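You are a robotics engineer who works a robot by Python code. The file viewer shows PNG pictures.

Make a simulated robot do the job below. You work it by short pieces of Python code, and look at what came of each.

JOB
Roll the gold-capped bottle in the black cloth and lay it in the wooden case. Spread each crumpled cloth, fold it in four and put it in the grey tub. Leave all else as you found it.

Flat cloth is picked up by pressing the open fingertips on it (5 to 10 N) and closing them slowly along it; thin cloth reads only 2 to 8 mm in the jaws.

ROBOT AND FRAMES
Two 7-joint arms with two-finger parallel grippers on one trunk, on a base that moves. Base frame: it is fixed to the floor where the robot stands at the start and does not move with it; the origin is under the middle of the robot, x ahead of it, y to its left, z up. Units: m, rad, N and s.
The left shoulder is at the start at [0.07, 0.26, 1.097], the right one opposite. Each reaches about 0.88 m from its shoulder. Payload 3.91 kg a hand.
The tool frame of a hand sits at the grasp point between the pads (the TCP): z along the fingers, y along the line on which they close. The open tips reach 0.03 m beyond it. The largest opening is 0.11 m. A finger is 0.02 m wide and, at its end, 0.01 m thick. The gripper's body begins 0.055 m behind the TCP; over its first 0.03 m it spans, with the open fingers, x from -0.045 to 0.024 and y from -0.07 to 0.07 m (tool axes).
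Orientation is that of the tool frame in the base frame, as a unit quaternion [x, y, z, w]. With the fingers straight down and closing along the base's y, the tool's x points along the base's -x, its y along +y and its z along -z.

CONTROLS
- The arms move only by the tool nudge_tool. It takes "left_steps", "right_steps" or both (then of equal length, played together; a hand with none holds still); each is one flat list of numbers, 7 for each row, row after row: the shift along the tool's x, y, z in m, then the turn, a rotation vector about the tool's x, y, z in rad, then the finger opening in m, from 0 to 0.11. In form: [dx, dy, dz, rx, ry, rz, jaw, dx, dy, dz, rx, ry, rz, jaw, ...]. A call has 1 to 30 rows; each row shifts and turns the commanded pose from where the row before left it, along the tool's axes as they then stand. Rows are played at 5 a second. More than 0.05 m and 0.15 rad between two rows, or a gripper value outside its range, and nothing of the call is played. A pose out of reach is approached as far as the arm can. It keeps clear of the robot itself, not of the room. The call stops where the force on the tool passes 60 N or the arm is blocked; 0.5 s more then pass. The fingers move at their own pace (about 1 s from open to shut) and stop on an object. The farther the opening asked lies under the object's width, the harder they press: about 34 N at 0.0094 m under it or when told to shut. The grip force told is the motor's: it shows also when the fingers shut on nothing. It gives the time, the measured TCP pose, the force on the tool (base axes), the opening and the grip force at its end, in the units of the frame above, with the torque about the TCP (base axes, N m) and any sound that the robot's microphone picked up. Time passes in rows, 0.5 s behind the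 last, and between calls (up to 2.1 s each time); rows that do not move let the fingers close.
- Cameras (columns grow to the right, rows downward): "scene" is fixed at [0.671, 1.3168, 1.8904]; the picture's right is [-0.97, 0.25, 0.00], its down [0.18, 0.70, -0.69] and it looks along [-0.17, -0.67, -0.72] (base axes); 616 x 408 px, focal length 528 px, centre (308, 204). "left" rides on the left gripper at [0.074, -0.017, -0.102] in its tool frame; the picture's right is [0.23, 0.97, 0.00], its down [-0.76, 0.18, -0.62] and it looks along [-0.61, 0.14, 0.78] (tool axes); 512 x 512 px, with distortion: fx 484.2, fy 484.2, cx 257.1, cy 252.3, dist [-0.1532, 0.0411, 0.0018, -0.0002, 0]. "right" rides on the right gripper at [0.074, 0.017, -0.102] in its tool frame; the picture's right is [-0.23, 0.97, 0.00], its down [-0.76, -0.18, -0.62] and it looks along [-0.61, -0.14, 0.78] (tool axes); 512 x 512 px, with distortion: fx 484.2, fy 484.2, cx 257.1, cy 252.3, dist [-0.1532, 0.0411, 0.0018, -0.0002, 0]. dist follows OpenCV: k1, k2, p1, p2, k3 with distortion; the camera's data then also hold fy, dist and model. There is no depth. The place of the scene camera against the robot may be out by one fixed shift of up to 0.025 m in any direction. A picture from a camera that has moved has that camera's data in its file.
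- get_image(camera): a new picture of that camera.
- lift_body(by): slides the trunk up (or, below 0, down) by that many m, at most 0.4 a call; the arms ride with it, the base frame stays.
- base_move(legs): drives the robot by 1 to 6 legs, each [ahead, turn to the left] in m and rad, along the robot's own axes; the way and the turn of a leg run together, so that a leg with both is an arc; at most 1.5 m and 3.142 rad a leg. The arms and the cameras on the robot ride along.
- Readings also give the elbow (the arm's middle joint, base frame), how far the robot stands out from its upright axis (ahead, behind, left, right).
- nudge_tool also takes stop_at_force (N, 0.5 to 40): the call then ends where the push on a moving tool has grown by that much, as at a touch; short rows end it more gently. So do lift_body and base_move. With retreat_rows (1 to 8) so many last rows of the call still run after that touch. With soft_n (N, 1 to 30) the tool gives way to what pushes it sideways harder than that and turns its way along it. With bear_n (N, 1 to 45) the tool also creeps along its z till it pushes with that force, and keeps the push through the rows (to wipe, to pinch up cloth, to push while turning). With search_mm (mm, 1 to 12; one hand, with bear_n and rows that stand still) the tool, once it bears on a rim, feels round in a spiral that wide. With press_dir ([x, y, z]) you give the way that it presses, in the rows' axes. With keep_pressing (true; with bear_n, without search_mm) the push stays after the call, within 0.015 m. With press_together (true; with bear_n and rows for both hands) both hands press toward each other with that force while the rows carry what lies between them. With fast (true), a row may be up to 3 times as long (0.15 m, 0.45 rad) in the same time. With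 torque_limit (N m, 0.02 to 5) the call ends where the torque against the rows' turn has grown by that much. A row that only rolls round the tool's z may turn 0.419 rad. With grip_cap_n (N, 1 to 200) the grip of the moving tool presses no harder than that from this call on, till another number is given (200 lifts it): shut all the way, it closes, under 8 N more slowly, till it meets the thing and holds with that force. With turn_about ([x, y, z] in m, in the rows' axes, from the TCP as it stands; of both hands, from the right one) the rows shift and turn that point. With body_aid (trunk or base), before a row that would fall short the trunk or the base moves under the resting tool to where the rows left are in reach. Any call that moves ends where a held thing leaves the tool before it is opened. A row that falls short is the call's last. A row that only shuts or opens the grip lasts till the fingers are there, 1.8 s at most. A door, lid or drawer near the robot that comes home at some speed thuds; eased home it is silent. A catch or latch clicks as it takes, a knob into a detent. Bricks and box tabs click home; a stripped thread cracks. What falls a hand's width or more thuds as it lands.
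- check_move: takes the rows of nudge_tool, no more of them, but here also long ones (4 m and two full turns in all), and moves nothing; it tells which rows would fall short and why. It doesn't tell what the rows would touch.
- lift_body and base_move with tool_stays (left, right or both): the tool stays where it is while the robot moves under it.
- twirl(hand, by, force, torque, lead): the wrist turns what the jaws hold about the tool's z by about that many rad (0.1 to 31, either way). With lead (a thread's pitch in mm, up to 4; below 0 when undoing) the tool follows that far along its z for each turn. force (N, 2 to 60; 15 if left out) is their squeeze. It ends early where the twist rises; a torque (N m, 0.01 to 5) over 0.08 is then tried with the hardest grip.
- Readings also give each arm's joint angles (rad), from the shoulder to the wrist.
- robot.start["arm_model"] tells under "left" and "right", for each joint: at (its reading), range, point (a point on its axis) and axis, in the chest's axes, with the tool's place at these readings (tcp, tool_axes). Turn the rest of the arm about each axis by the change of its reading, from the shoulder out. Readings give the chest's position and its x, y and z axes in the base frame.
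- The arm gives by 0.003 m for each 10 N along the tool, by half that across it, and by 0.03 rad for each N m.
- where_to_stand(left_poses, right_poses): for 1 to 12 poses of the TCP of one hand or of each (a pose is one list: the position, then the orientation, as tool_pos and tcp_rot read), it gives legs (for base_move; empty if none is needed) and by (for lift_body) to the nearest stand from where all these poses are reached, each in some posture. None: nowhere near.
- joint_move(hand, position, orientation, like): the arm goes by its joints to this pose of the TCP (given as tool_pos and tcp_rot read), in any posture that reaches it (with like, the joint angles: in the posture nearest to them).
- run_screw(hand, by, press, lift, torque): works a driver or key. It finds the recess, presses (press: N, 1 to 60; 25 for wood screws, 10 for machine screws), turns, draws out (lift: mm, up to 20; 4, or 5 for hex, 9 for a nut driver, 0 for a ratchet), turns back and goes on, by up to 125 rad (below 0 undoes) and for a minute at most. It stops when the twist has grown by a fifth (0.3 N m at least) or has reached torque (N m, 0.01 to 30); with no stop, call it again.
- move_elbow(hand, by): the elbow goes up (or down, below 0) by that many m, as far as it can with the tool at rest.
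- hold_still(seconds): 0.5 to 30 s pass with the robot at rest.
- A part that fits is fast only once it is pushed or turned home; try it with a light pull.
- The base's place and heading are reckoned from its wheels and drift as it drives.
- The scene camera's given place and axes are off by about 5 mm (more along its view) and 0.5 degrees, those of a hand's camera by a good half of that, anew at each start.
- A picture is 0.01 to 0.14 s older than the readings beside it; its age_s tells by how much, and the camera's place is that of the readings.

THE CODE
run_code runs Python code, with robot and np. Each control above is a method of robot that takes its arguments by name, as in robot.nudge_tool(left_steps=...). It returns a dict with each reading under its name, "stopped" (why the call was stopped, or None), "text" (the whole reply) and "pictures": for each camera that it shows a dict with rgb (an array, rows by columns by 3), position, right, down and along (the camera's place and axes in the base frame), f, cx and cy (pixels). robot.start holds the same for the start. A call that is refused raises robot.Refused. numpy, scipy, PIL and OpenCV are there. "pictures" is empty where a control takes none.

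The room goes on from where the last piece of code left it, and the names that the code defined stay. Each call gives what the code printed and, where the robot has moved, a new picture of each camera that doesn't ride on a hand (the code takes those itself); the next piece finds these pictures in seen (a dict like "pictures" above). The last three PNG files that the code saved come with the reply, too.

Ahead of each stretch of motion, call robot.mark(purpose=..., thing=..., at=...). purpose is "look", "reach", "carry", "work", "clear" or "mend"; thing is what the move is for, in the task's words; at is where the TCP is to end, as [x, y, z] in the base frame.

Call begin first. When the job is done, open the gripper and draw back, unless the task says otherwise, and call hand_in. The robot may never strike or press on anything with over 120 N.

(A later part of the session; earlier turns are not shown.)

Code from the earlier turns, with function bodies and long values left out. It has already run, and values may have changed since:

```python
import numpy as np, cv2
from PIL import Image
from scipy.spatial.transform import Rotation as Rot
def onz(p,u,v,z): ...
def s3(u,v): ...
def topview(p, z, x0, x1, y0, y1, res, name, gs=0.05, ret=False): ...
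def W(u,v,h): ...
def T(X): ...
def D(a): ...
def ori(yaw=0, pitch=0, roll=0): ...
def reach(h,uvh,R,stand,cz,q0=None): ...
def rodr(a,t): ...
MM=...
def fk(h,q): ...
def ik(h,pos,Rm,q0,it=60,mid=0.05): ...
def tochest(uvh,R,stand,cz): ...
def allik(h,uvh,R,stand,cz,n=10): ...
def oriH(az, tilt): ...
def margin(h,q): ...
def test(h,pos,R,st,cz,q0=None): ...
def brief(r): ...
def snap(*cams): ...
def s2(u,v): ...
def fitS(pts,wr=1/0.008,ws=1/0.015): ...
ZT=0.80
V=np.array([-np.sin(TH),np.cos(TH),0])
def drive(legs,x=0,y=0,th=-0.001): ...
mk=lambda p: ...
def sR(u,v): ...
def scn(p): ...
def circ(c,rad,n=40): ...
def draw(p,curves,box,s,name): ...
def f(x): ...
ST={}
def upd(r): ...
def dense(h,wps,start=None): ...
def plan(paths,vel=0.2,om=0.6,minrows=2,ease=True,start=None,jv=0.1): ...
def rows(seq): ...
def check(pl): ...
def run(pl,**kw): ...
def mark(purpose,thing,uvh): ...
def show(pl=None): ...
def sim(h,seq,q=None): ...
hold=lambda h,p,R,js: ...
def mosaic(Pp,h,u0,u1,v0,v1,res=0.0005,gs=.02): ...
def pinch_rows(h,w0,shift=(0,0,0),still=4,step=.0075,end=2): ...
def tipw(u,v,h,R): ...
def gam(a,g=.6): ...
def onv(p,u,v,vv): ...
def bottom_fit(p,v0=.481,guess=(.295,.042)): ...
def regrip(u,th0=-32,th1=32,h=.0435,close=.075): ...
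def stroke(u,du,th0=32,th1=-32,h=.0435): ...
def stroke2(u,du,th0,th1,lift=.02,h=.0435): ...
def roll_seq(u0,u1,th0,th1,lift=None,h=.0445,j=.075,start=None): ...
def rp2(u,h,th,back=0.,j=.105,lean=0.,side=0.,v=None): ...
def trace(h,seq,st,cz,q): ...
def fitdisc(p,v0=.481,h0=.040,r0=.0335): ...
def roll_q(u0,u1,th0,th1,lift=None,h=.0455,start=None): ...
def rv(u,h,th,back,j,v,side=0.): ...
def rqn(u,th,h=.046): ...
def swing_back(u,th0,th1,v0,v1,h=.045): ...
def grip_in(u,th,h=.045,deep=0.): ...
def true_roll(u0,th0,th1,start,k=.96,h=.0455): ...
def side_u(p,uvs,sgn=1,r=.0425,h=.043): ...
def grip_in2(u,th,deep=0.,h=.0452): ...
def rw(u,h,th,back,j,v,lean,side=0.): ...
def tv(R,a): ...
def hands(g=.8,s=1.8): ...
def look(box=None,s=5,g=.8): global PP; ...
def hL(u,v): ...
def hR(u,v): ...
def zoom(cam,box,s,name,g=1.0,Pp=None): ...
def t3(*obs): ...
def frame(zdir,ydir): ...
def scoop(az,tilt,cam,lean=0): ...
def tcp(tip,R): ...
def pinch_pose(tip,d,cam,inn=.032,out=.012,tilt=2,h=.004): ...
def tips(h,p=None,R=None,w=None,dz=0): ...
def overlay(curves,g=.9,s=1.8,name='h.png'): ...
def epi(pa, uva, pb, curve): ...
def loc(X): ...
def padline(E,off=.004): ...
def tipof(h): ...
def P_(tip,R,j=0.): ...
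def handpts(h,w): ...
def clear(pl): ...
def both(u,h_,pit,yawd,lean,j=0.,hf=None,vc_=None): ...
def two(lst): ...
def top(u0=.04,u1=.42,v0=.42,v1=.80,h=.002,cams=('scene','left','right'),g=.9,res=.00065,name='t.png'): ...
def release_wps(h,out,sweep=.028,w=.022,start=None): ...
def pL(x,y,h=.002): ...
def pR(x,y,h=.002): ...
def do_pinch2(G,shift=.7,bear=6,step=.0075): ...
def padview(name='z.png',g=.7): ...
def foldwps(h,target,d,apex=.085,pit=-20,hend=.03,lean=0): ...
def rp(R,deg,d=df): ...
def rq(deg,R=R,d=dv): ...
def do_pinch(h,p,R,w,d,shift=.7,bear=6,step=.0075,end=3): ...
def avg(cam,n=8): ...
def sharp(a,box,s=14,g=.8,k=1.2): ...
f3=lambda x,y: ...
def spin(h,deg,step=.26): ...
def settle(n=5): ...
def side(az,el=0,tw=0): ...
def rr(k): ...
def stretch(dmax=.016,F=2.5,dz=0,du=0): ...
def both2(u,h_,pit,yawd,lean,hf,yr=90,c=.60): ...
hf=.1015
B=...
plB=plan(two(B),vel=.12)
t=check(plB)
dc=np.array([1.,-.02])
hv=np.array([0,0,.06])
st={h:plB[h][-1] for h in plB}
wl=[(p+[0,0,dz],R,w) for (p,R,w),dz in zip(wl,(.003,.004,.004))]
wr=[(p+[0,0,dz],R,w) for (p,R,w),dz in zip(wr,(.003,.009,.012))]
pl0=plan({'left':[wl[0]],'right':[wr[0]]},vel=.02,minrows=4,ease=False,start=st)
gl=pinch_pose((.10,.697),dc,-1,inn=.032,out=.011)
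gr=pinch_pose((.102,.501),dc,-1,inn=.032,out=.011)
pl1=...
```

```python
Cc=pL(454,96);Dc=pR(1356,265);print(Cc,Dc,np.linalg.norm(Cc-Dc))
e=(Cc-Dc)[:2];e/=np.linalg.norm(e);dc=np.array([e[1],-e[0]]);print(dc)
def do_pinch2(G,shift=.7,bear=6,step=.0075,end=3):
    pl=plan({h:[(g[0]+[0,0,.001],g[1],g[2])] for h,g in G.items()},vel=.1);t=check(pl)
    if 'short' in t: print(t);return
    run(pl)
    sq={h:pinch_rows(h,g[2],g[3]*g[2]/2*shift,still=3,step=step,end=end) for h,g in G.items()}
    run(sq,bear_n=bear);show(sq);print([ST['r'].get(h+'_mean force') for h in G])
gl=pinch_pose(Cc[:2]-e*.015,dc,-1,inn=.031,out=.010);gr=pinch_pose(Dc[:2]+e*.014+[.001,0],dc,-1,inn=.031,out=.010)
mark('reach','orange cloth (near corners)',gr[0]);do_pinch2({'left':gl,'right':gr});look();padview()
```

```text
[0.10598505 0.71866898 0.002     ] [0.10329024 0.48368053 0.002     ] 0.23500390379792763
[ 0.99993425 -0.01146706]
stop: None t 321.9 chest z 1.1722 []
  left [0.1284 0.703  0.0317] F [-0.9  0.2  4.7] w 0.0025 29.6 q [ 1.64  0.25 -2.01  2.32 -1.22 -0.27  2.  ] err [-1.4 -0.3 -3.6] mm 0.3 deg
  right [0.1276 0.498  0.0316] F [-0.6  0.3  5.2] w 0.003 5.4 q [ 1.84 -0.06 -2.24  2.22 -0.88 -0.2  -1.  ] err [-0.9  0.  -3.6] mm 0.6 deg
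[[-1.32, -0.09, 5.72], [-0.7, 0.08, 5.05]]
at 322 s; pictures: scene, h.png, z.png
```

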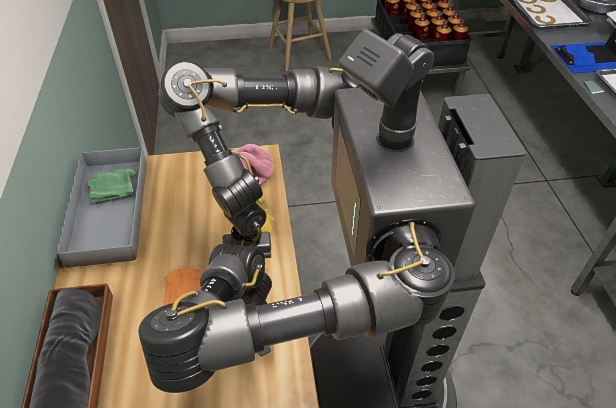

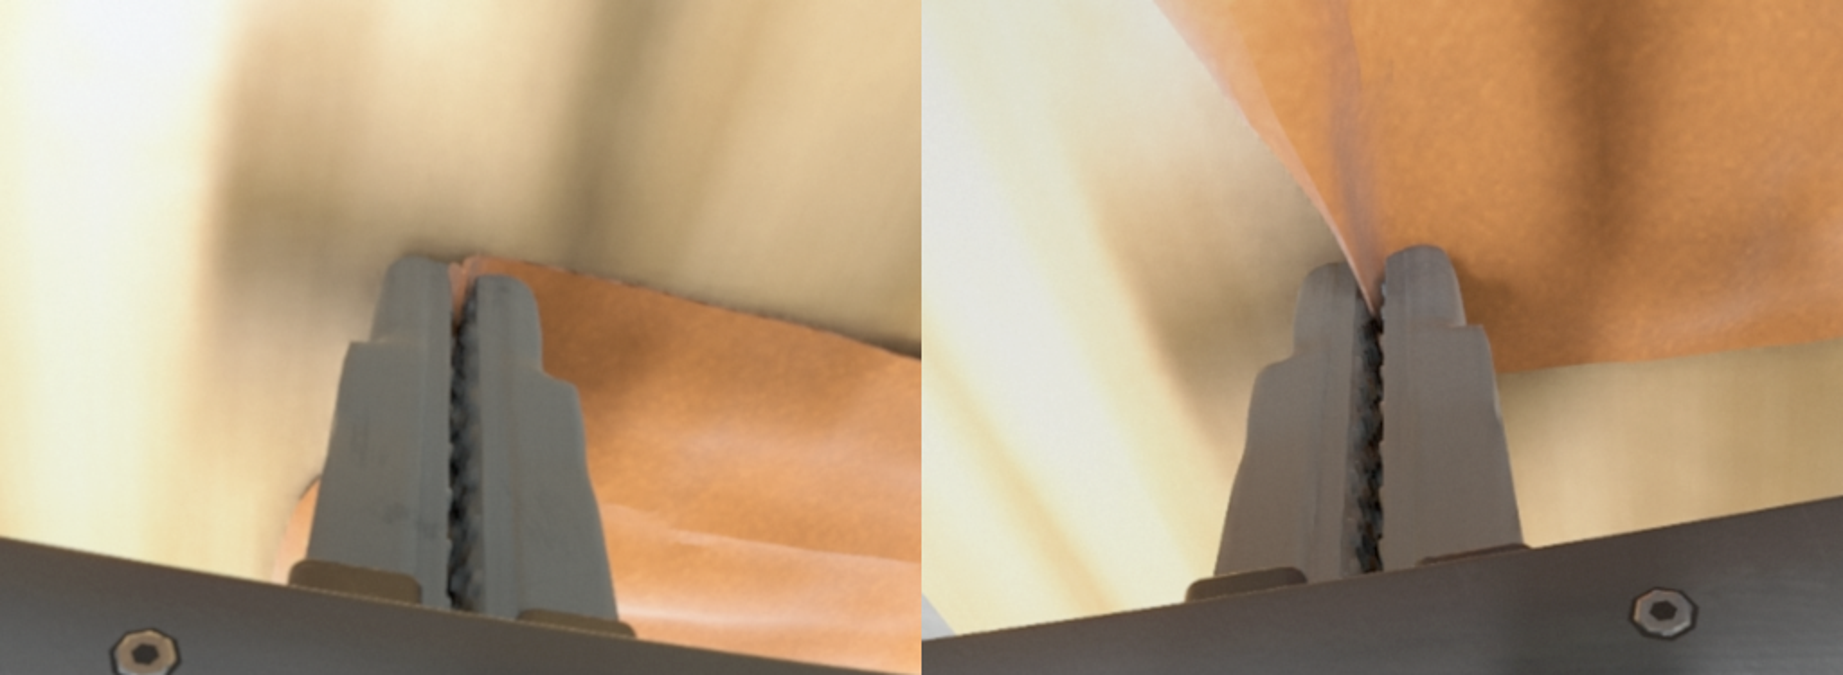

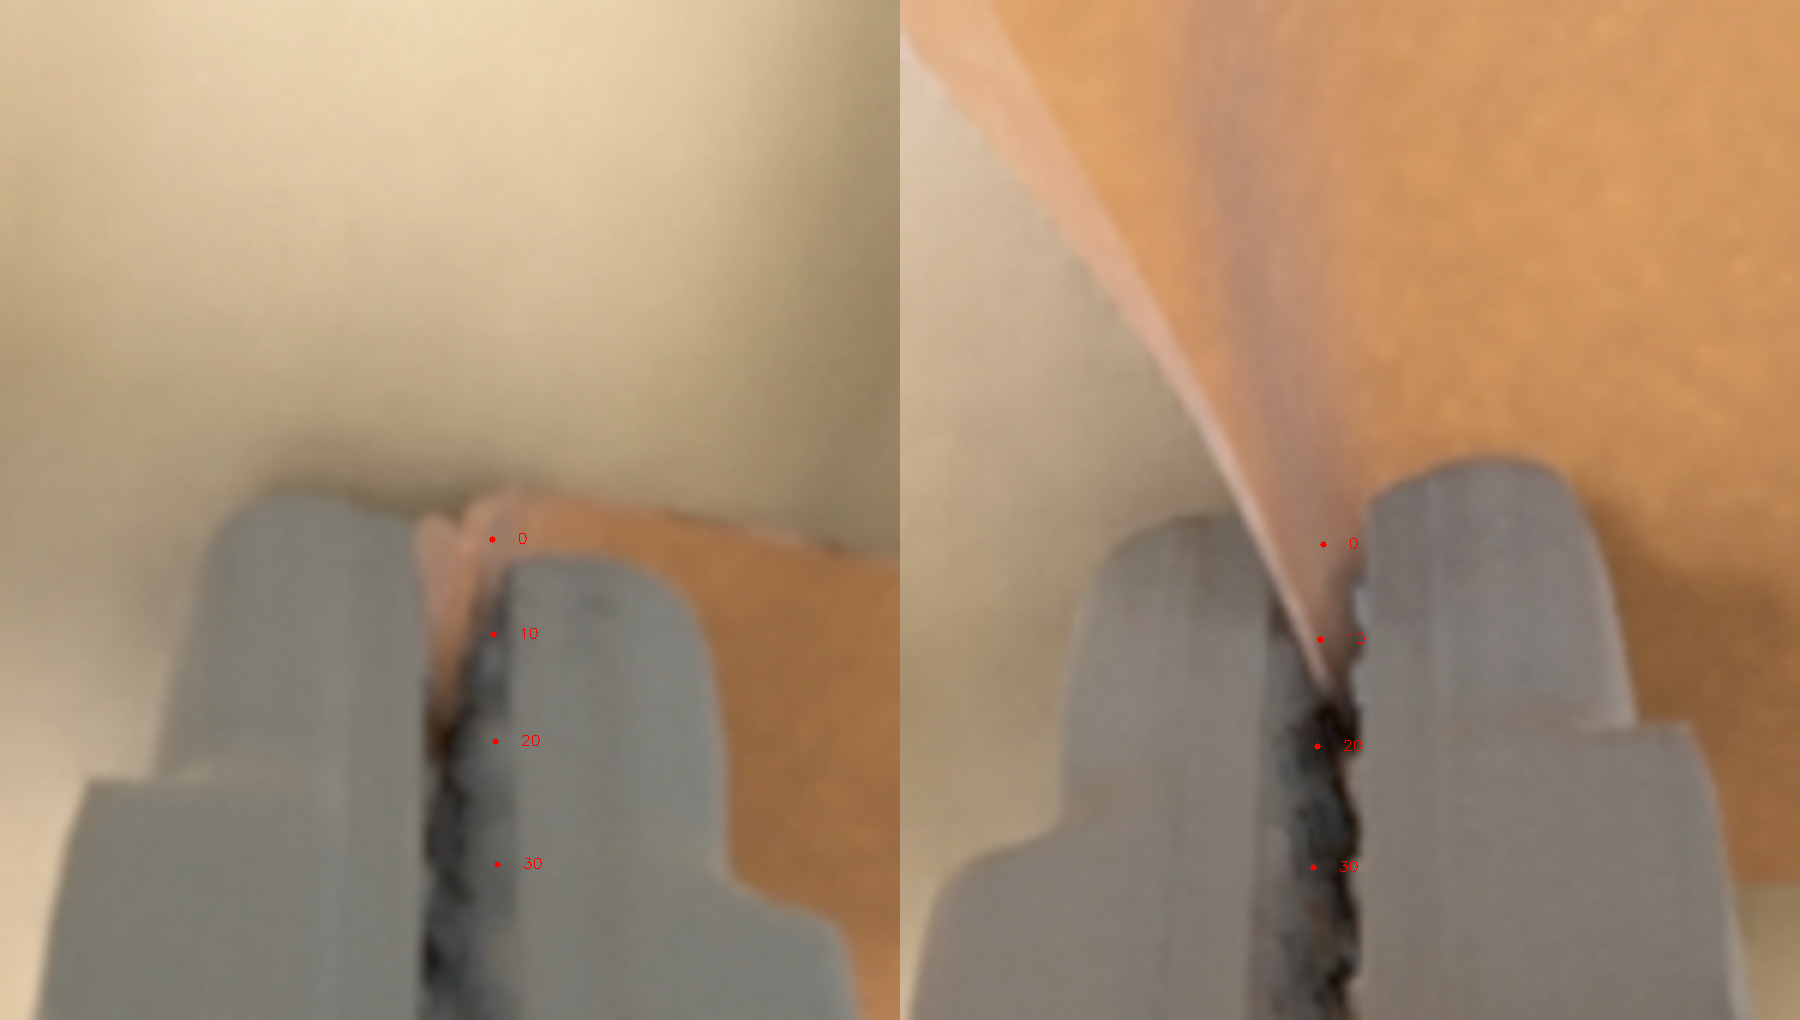

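```python
Image.fromarray(sharp(avg('scene',3)['rgb'],(150,255,215,315),10,.8,.6)).save('b.png')
tl=np.array([.319,.696]);tr=np.array([.315,.491])
pl=plan({'left':foldwps('left',tl,dc,apex=.088,pit=-26,lean=-4),'right':foldwps('right',tr,dc,apex=.088,pit=-26,lean=4)},vel=.11)
pl={h:[s[0]]*2+s for h,s in pl.items()}
print(clear(pl));t=check(pl);print(t)
if 'short' not in t:
    mark('work','orange cloth (first fold)',pl['right'][-1][0]);run(pl);show(pl);look();top()
```

```text
{'left': {}, 'right': {'tubF': (0.026, 15), 'tubL': (0.026, 15)}}
every row is in reach
stop: None t 325.7 chest z 1.1715 []
  left [0.3201 0.6978 0.0544] F [ 0.4 -0.1 -0.3] w 0.0025 30.0 q [ 1.68  0.08 -2.18  1.11 -1.25  0.75  0.96] err [ 2.1 -0.4 -2.9] mm 0.2 deg
  right [0.3146 0.4892 0.0544] F [ 0.3  0.1 -0.1] w 0.003 5.6 q [ 1.74 -0.02 -2.31  1.18 -1.    0.84 -1.92] err [ 0.7 -0.2 -3. ] mm 0.2 deg
at 326 s; pictures: scene, b.png, h.png, t.png
```

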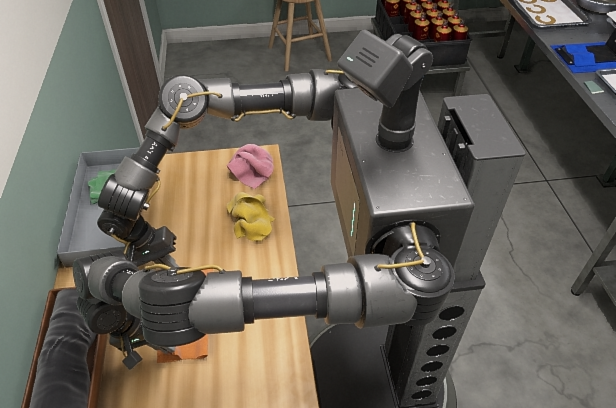

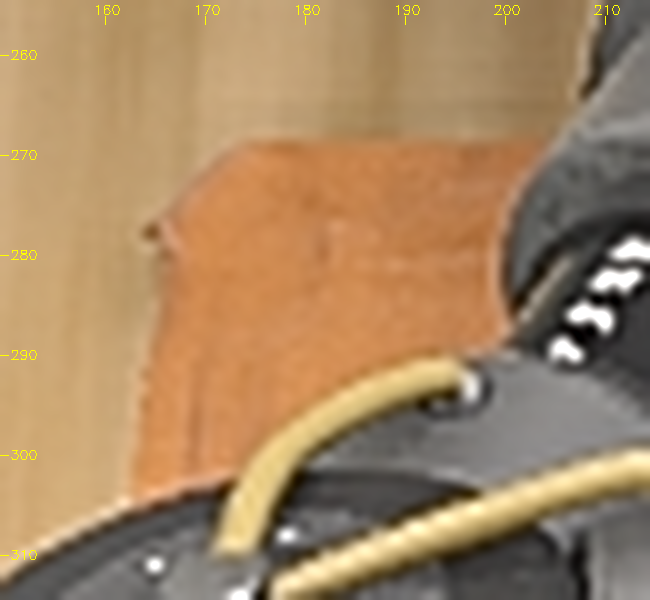

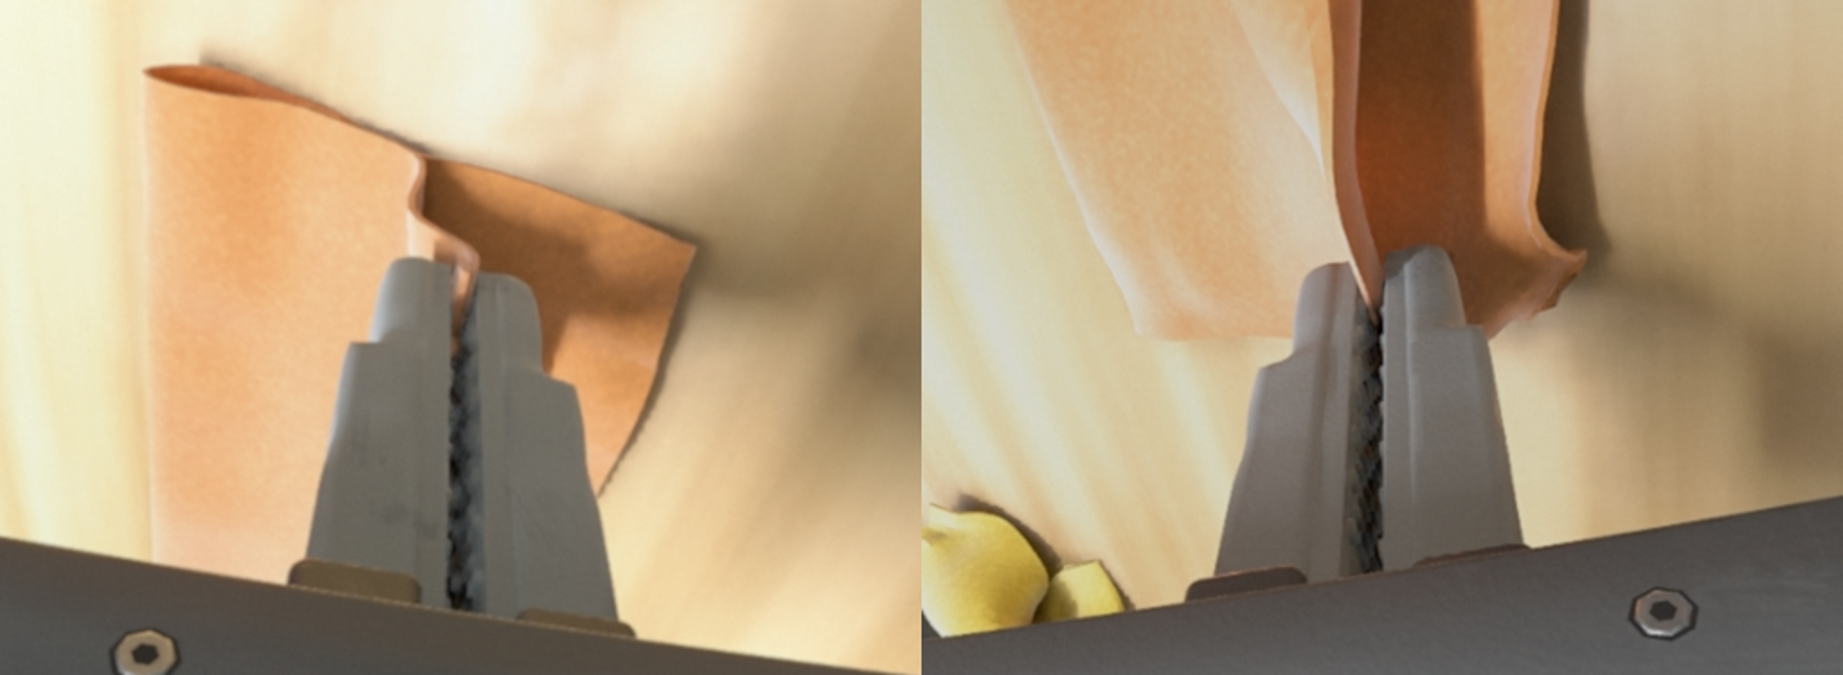

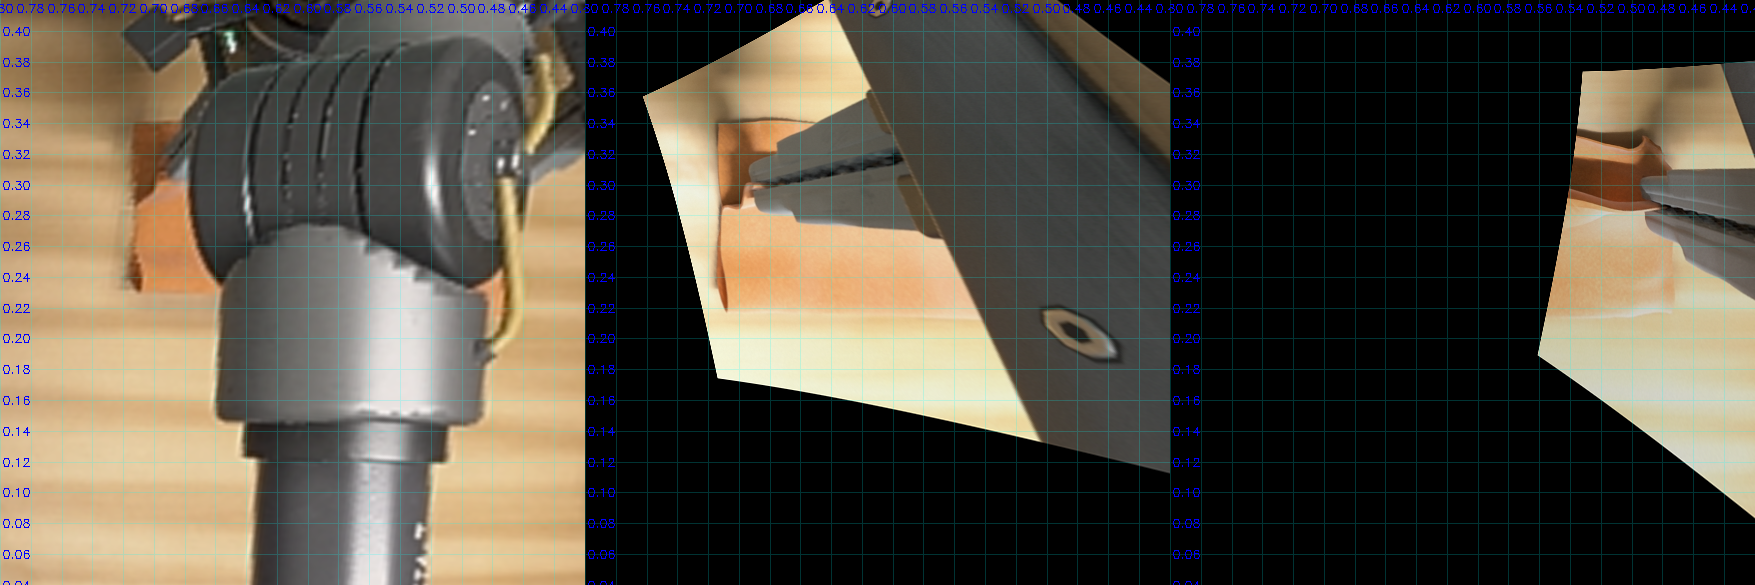

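```python
def fold_release(tl,tr,d,endL,endR,sweep=.04):
    d3=np.array([d[0],d[1],0.]);tg={'left':np.r_[tl,0],'right':np.r_[tr,0]};R={h:ST[h]['R'] for h in tg}
    pa=plan({h:[P_(tg[h]+[0,0,.011],R[h],0)] for h in tg},vel=.06)
    pb=plan({h:[P_(tg[h]+d3*.007+[0,0,.0145],R[h],.018)] for h in tg},vel=.02,minrows=4,ease=False,start={h:pa[h][-1] for h in tg})
    pc=plan({h:[P_(tg[h]+d3*sweep*.72+[0,0,.015],rp(R[h],8,d),.018),P_(tg[h]+d3*sweep*1.1+[0,0,.024],rp(R[h],15,d),.02),P_(e,rp(R[h],17,d),.03)] for h,e in(('left',endL),('right',endR))},vel=.08,start={h:pb[h][-1] for h in tg})
    return {h:pa[h]+pb[h][1:] for h in tg},pc
pa,pc=fold_release((.318,.697),(.313,.490),dc,(.335,.68,.09),(.32,.47,.09))
al={h:pa[h]+pc[h][1:] for h in pa};t=check(al);print(t,clear(al))
if 'short' not in t:
    mark('work','orange cloth (first fold)',pa['right'][-1][0]);run(pa)
    mark('clear','orange cloth (first fold)',pc['right'][-1][0]);run(pc);show(pc);look();top()
```

```text
every row is in reach {'left': {}, 'right': {'tubF': (0.018, 6), 'tubL': (0.017, 5)}}
stop: None t 330.2 chest z 1.1714 []
  left [0.3381 0.6818 0.1199] F [ 0.4  0.  -0.3] w 0.0312 0.0 q [ 1.81  0.2  -1.99  1.42 -1.22  0.42  1.18] err [-0.7 -0.   0.2] mm 0.4 deg
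  right [0.3241 0.4681 0.1196] F [ 0.8 -0.2  0.1] w 0.031 0.1 q [ 1.89  0.17 -2.13  1.52 -1.04  0.47 -1.78] err [ 0.7  0.1 -0.1] mm 0.3 deg
at 330 s; pictures: scene, h.png, t.png
```

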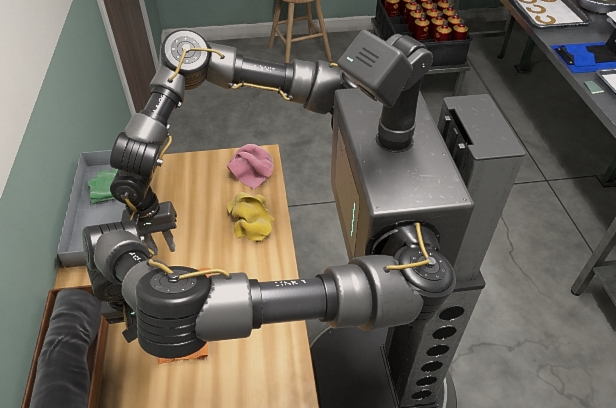

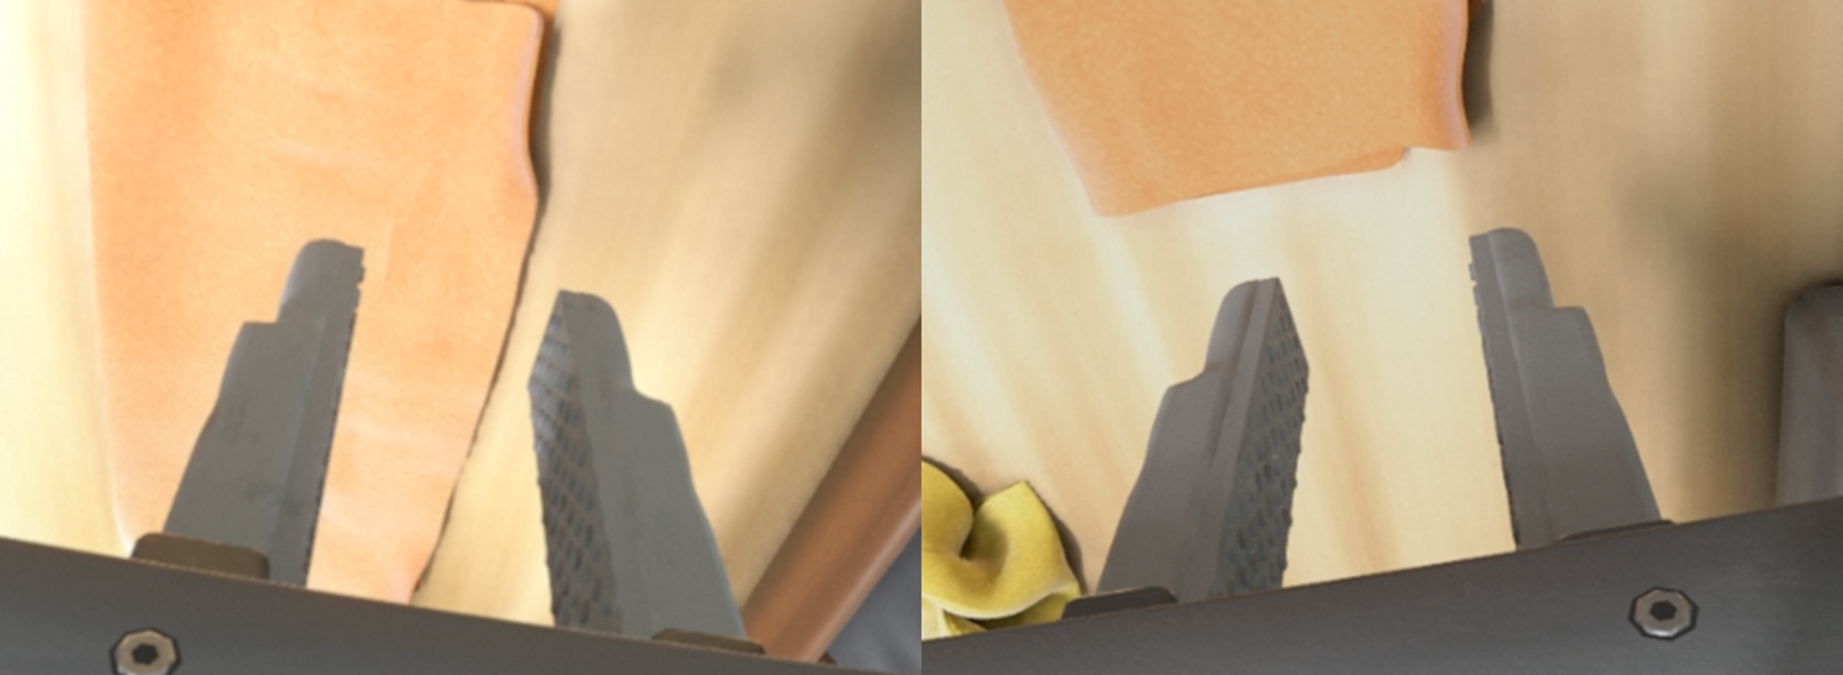

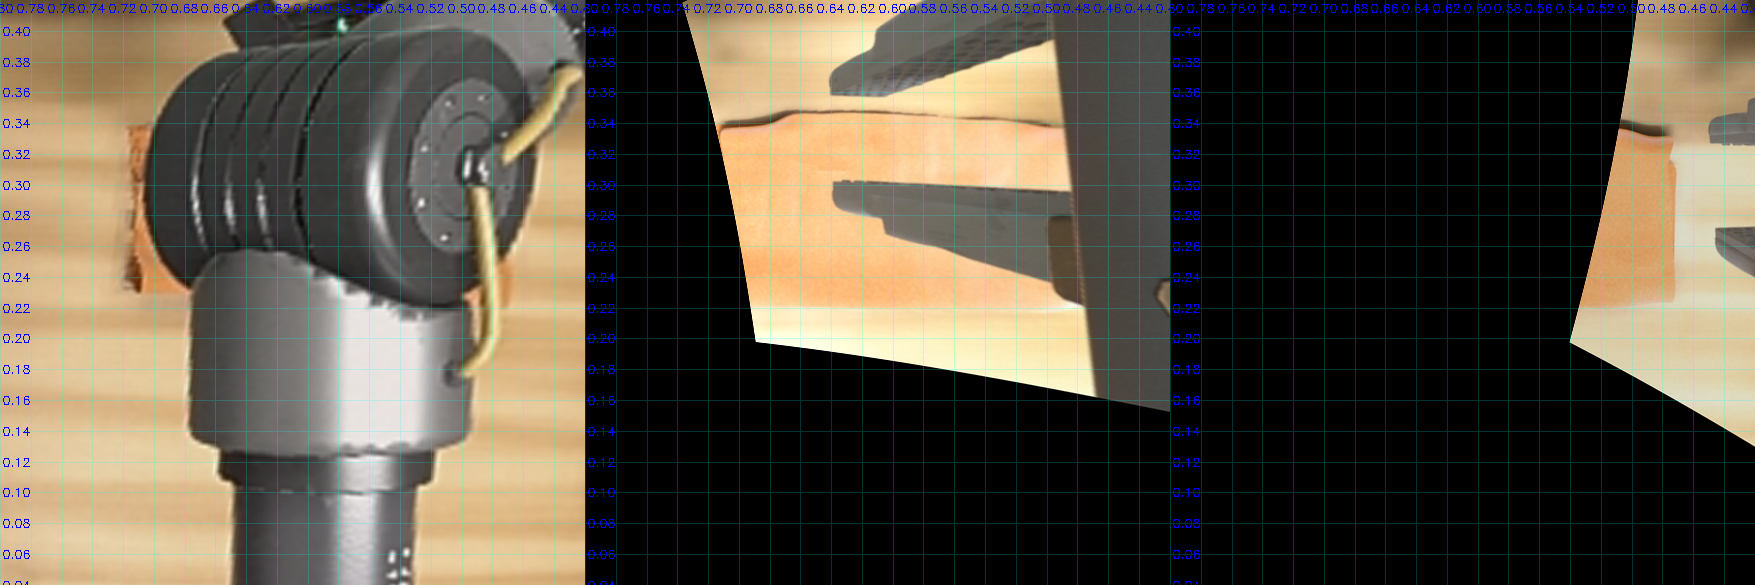

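```python
for pit in(0,-6,6):
  for tl_ in(3,0):
    g=pinch_pose((.29,.713),(0,-1),-1,inn=.036,out=.009,tilt=tl_,h=.006);R=Rot.from_rotvec(-V*np.radians(pit))*g[1];c=g[0]+.03*tv(g[1],[0,0,1])
    pl=plan({'right':[P_((.30,.60,.10),ori(215,0,5),.04),P_(c+[0,0,.055],R,g[2]),P_(c,R,g[2])],'left':[((.30,.78,.16),ori(-100,0,-25),.03),((.27,.86,.2),ori(-110,0,-35),.03),(None,None,None)]},vel=.16)
    print(pit,tl_,tv(R,[1,0,0]).round(2),check(pl)[:230])
print(MM['right']['rg'])
```

```text
0 3 [ 1.  0. -0.] right hand would fall short: row 14, 15 (row 14: joint 2, 5 at its end (1 is at the shoulder); short by 0.01 m and 0.07 rad; no clear posture reaches the last pose from here; it does with the base 0.1 m ahead and 0.0 to the left; 
0 0 [1. 0. 0.] right hand would fall short: row 16 (row 16: joint 2, 5 at its end (1 is at the shoulder); short by 0.009 m and 0.0 rad; no clear posture reaches the last pose from here; it does with the base 0.1 m ahead and 0.0 to the left; it d
-6 3 [ 0.99  0.   -0.1 ] right hand would fall short: row 13, 14, 15, 17 (row 13: joint 2, 5 at its end (1 is at the shoulder); short by 0.005 m and 0.017 rad; no clear posture reaches the last pose from here; it does with the base 0.1 m ahead and 0.0 to 
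-6 0 [ 0.99  0.   -0.1 ] right hand would fall short: row 14, 15, 16 (row 14: joint 2 at its end (1 is at the shoulder); short by 0.012 m and 0.087 rad; no clear posture reaches the last pose from here; it does with the base 0.1 m ahead and 0.0 to the lef
6 3 [0.99 0.   0.1 ] right hand would fall short: row 15 (row 15: joint 2, 5 at its end (1 is at the shoulder); short by 0.02 m and 0.052 rad; no clear posture reaches the last pose from here; it does with the base 0.1 m ahead and 0.0 to the left; it 
6 0 [0.99 0.   0.1 ] every row is in reach
[[-1.15192  2.96706]
 [-0.40143  2.56563]
 [-2.56563  2.56563]
 [ 0.03491  2.51327]
 [-1.46608  1.46608]
 [-2.00713  2.00713]
 [-3.00197  3.00197]]
at 330 s; pictures: scene
```

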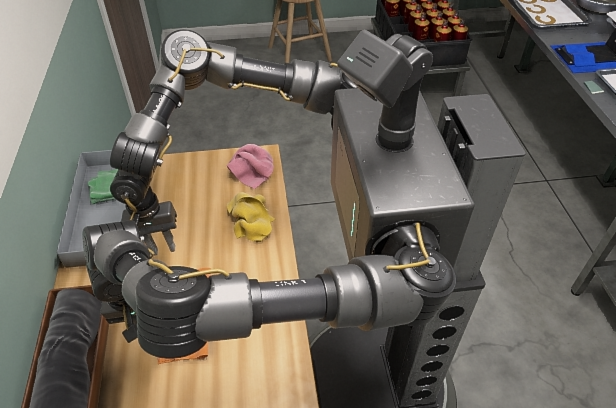

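```python
top(.18,.40,.44,.76,h=.004,cams=('scene',),res=.0004)
for pit in(0,2,4):
  for tl_ in(2,1):
   for u_ in(.283,):
    g=pinch_pose((u_,.713),(0,-1),-1,inn=.042,out=.007,tilt=tl_,h=.004);R=Rot.from_rotvec(-V*np.radians(pit))*g[1];c=g[0]+.03*tv(g[1],[0,0,1])
    pl=plan({'right':[P_((.29,.60,.10),ori(215,0,8),.04),P_(c+[0,-.005,.05],rp(R,3,(0,1)),g[2]),P_(c,R,g[2])],'left':[((.30,.78,.16),ori(-100,0,-25),.03),((.27,.86,.2),ori(-110,0,-35),.03),(None,None,None)]},vel=.16)
    print(pit,tl_,u_,check(pl)[:130],[test('right',g[0],R,(-.22,.566),cz,ST['right']['q']) for cz in(1.1,1.17,1.25,1.32)])
```

```text
0 2 0.283 right hand would fall short: row 15, 16 (row 15: joint 2, 5 at its end (1 is at the shoulder); short by 0.006 m and 0.0 rad; no cl ['X0.015', 'X0.018', 'X0.023', 'X0.028']
0 1 0.283 every row is in reach ['X0.012', 'X0.014', 'X0.020', 'X0.025']
2 2 0.283 right hand would fall short: row 16 (row 16: joint 2, 5 at its end (1 is at the shoulder); short by 0.007 m and 0.017 rad; no clea ['X0.014', 'X0.016', 'X0.020', 'X0.024']
2 1 0.283 every row is in reach ['X0.010', 'X0.012', 'X0.017', 'X0.021']
4 2 0.283 every row is in reach ['X0.012', 'X0.014', 'X0.018', 'X0.020']
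4 1 0.283 every row is in reach ['X0.009', 'X0.011', 'X0.014', 'X0.017']
at 330 s; pictures: scene, t.png
```

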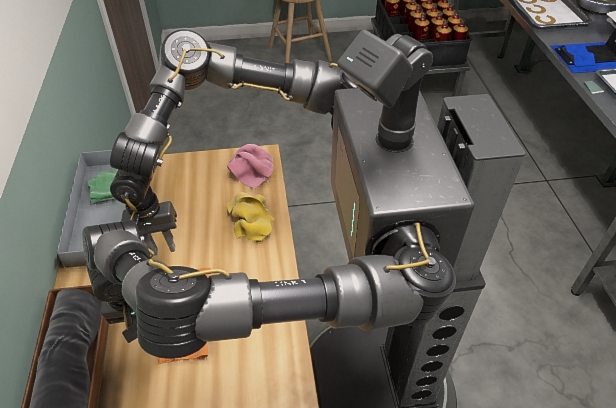

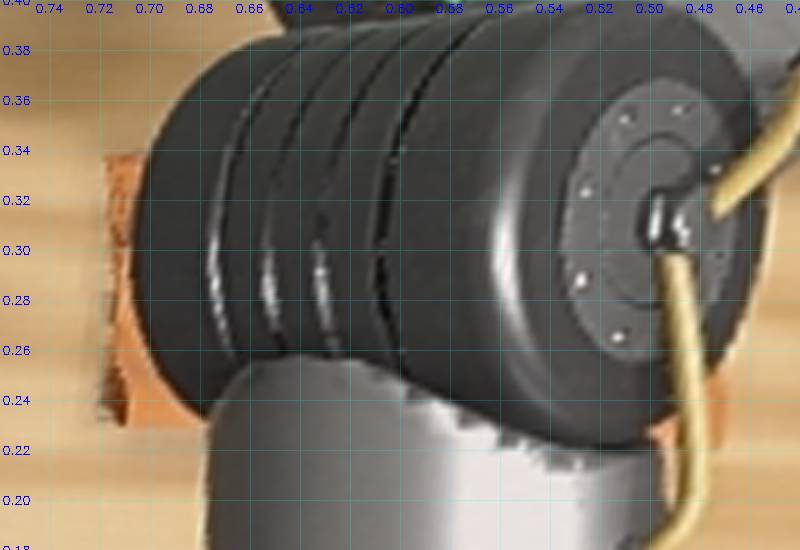

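```python
d2=np.array([0.,1.])
g2=pinch_pose((.287,.473),d2,1,inn=.036,out=.009,tilt=3,h=.006)
pl=plan({'left':[((.315,.60,.12),ori(-135,-3,-6),.04),(g2[0]+[0,0,.06],g2[1],g2[2])],'right':[((.31,.37,.14),ori(235,0,12),.04),((.29,.28,.16),ori(200,0,20),.05)]},vel=.16)
p2=plan({'left':[g2[:3]],'right':[(None,None,None)]},start={h:pl[h][-1] for h in pl})
t=check({h:pl[h]+p2[h][1:] for h in pl});print(t,clear(pl))
if 'short' not in t:
    mark('reach','orange cloth (right end)',g2[0]+[0,0,.06]);run(pl);show(pl);look();top();overlay(tips('left',g2[0],g2[1],g2[2]))
```

```text
every row is in reach {'left': {}, 'right': {}}
stop: None t 333.7 chest z 1.1712 []
  left [0.2876 0.4847 0.0955] F [ 0.3 -0.1 -0.4] w 0.0442 0.1 q [ 1.84 -0.34 -2.11  1.24 -1.1   0.44  0.04] err [ 0.6 -0.2 -0.5] mm 0.3 deg
  right [0.2902 0.2799 0.16  ] F [ 0.6 -0.1  0. ] w 0.0509 0.0 q [ 1.92  0.87 -1.99  1.86 -1.06  0.36 -0.87] err [ 0.2 -0.1 -0. ] mm 0.2 deg
at 334 s; pictures: scene, t.png, h.png
```

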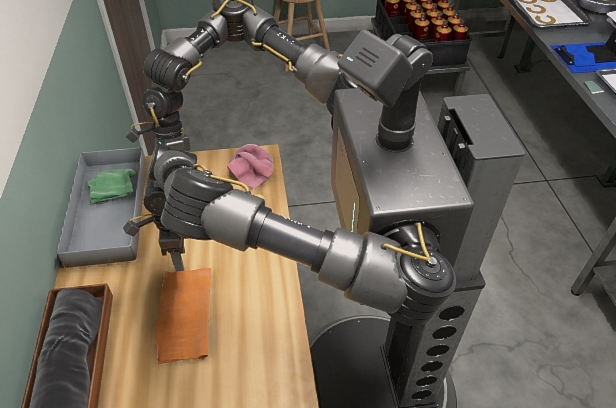

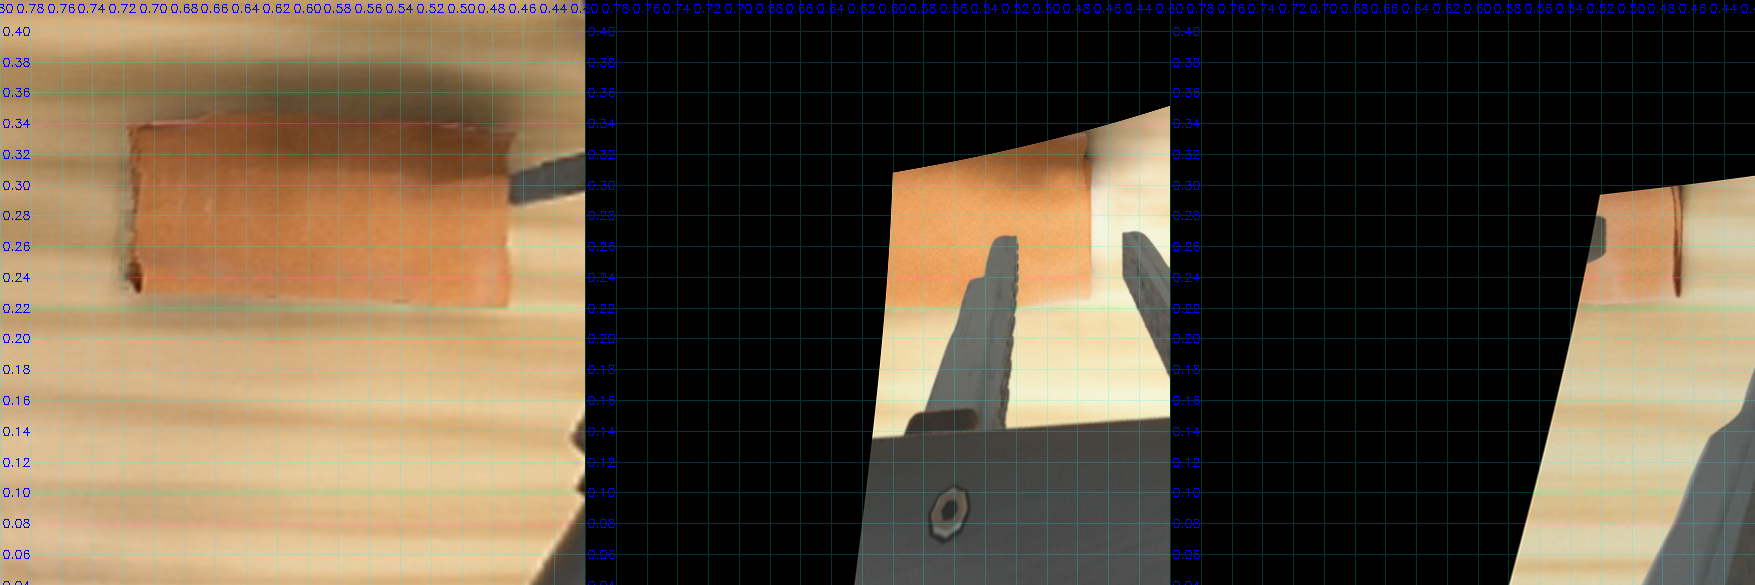

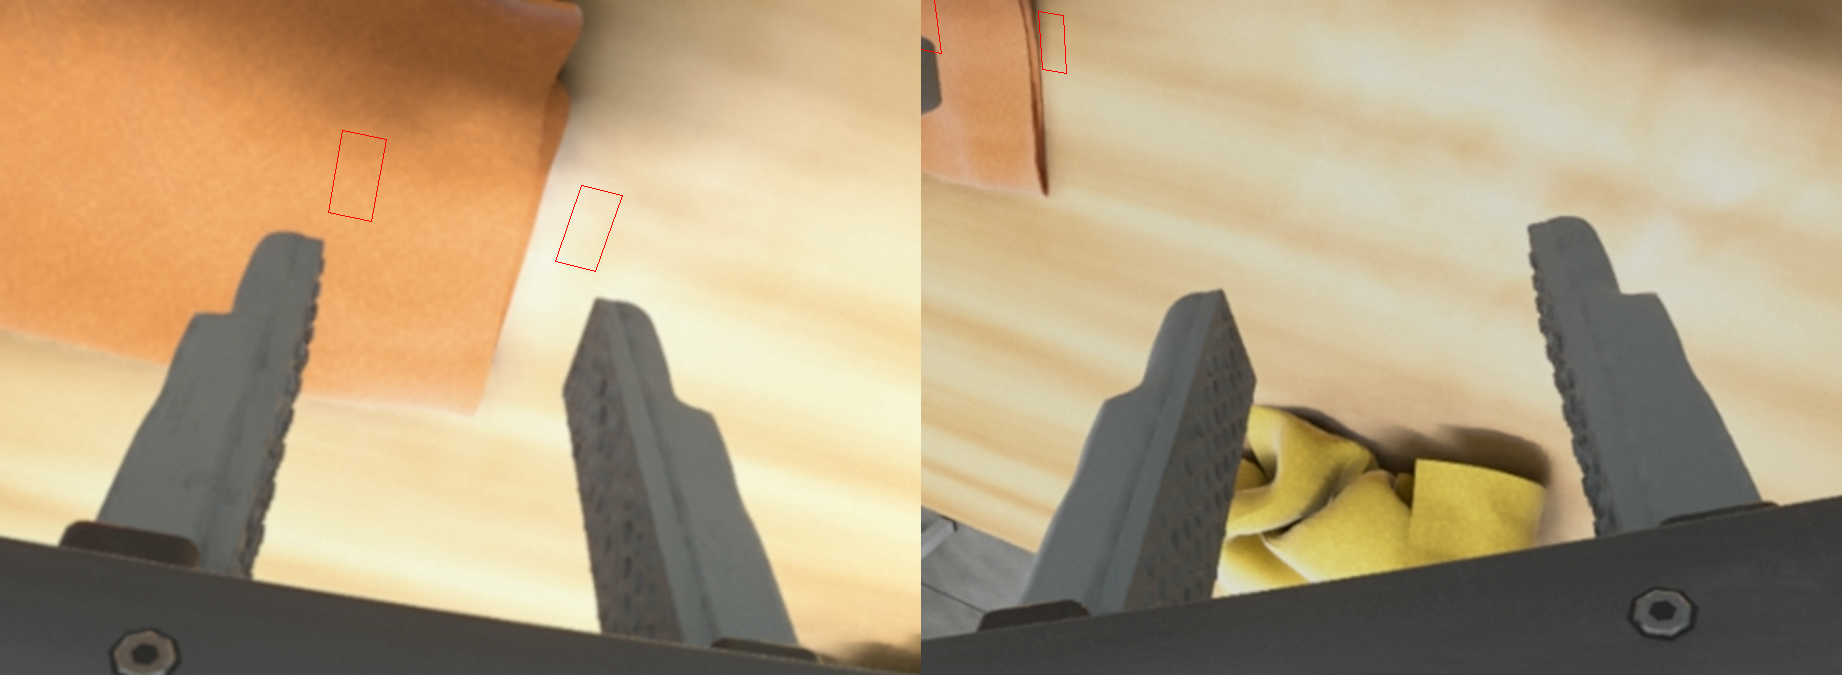

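```python
PY=PP['right']
g2=pinch_pose((.286,.4712),d2,1,inn=.036,out=.009,tilt=3,h=.006)
mark('reach','orange cloth (right end)',g2[0]);do_pinch('left',*g2)
R=ST['left']['R'];t0=tipof('left');dv=np.array([0,1.])
pl=plan({'left':[P_(t0+[0,-.004,.008],rp(R,-2,dv)),P_(t0+[0,-.03,.024],rp(R,-10,dv)),P_(t0+[0,-.022,.05],rp(R,-10,dv))]},vel=.08)
pl={'left':[pl['left'][0]]*2+pl['left']};t=check(pl);print(t)
if 'short' not in t and ST['left']['w']>.003:
    mark('work','orange cloth (second fold)',pl['left'][-1][0]);run(pl);show(pl)
look((130,230,240,370),7)
```

```text
stop: None t 337.6 chest z 1.1716 []
  left [0.2857 0.4989 0.0319] F [ 0.4 -1.9  5.4] w 0.0083 4.5 q [ 1.68 -0.31 -2.09  1.21 -1.13  0.28 -0.03] err [ 0.1  0.6 -4.6] mm 0.3 deg
  right [0.2897 0.2798 0.1601] F [ 0.4  0.  -0.2] w 0.0509 0.1 q [ 1.92  0.87 -1.99  1.86 -1.06  0.36 -0.87] 
[0.29, -1.71, 5.41]
every row is in reach
stop: None t 339.5 chest z 1.1716 []
  left [0.2859 0.4827 0.079 ] F [-0.1 -0.3 -0.4] w 0.0056 32.9 q [ 1.73 -0.19 -1.96  1.35 -1.07  0.24  0.01] err [ 0.2  0.6 -2.7] mm 0.1 deg
  right [0.2902 0.28   0.1599] F [ 0.5  0.1 -0.3] w 0.0509 0.2 q [ 1.92  0.87 -1.99  1.86 -1.06  0.36 -0.87]
at 340 s; pictures: scene, h.png, a.png
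```

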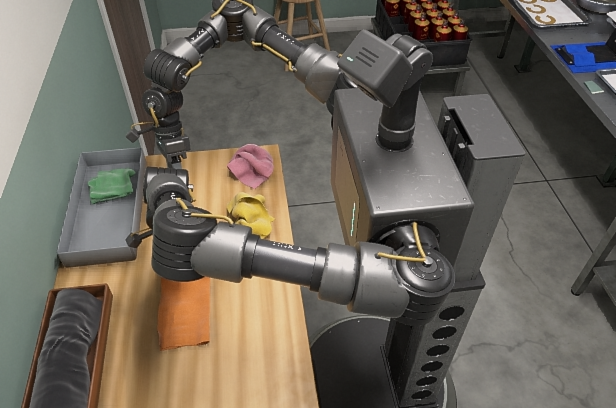

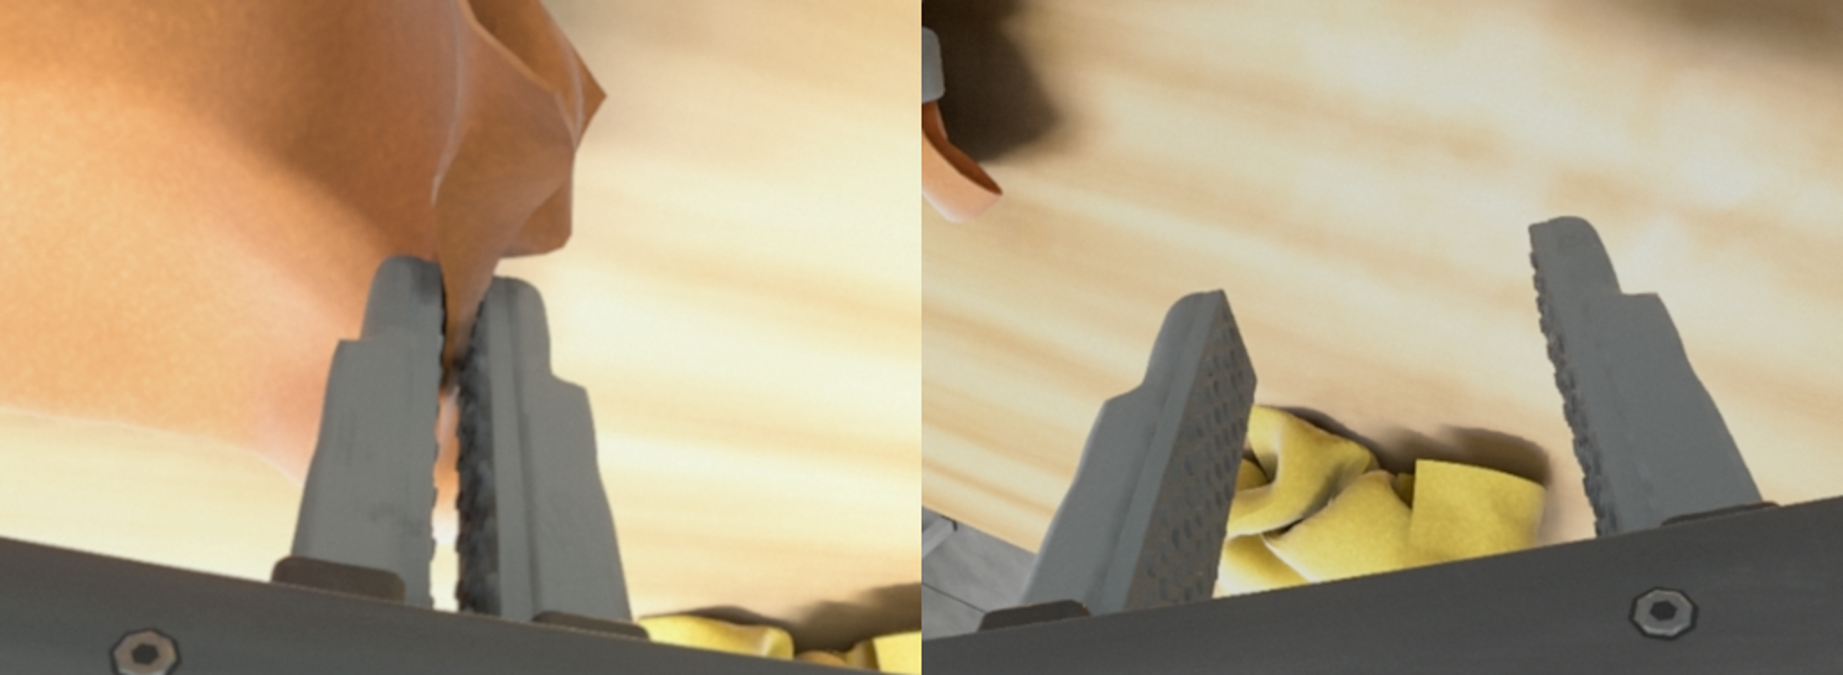

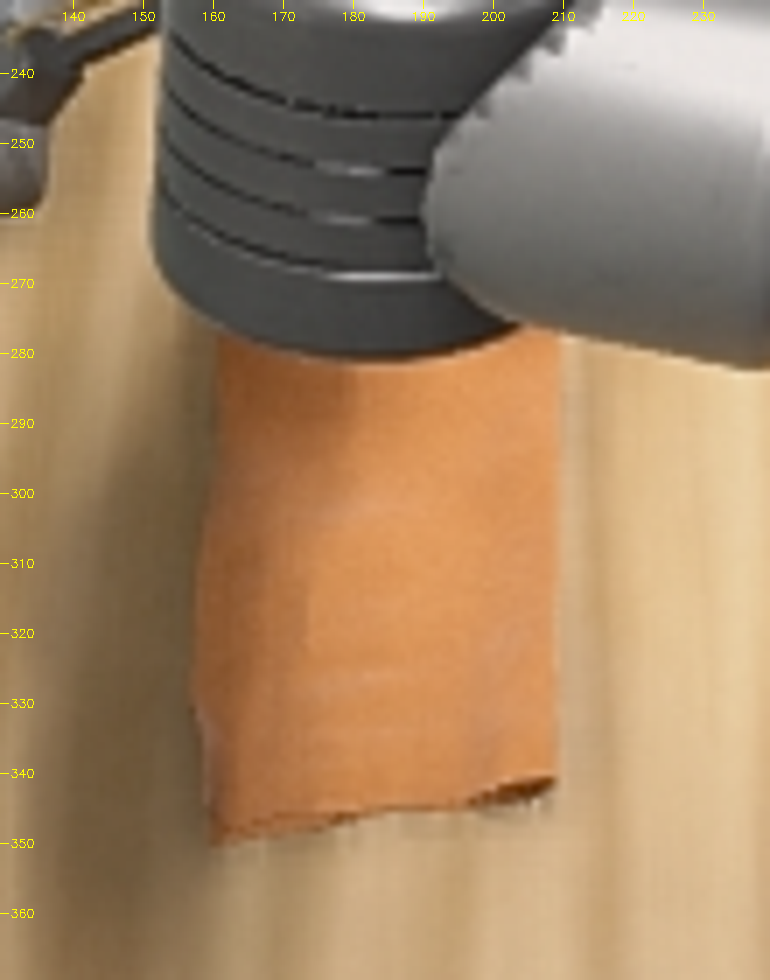

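```python
ea,eb=T(onz(PP['scene'],160,349.5,ZT+.002)),T(onz(PP['scene'],209,343,ZT+.004));em=(ea+eb)/2;print(ea,eb,em)
t0=tipof('left');tg=np.array([em[0]+.002,em[1]-.023,0]);dv=(tg-t0)[:2];dv/=np.linalg.norm(dv);print(dv)
def rq(deg): return rp(R,deg,np.array([0,1.]))
lerp=lambda s,h_:np.r_[(t0+(tg-t0)*s)[:2],h_]
pl=plan({'left':[P_(lerp(.2,.08),rq(-12)),P_(lerp(.5,.093),rq(-20)),P_(lerp(.78,.072),rq(-34)),P_(lerp(.94,.042),rq(-46))]},vel=.1)
t=check(pl);print(t,clear(pl))
if 'short' not in t:
    mark('work','orange cloth (second fold)',pl['left'][-1][0]);run(pl);show(pl);look((130,260,240,380),7);top(.18,.42,.50,.74,res=.0004,cams=('scene','left'))
```

```text
[0.33460674 0.68245171 0.002     ] [0.22577771 0.68215204 0.004     ] [0.28019223 0.68230188 0.003     ]
[-0.0201351   0.99979727]
every row is in reach {'left': {}}
stop: None t 342.3 chest z 1.1712 []
  left [0.2827 0.6688 0.0643] F [ 0.  -0.2 -0.3] w 0.0053 32.0 q [ 1.48  0.67 -1.85  1.83 -0.58  0.17 -0.42] err [ 0.3 -0.1  0.4] mm 0.3 deg
  right [0.2901 0.2804 0.1602] F [ 0.8  0.  -0.3] w 0.0509 0.1 q [ 1.92  0.87 -1.99  1.86 -1.06  0.36 -0.87]
at 342 s; pictures: scene, h.png, a.png, t.png
```

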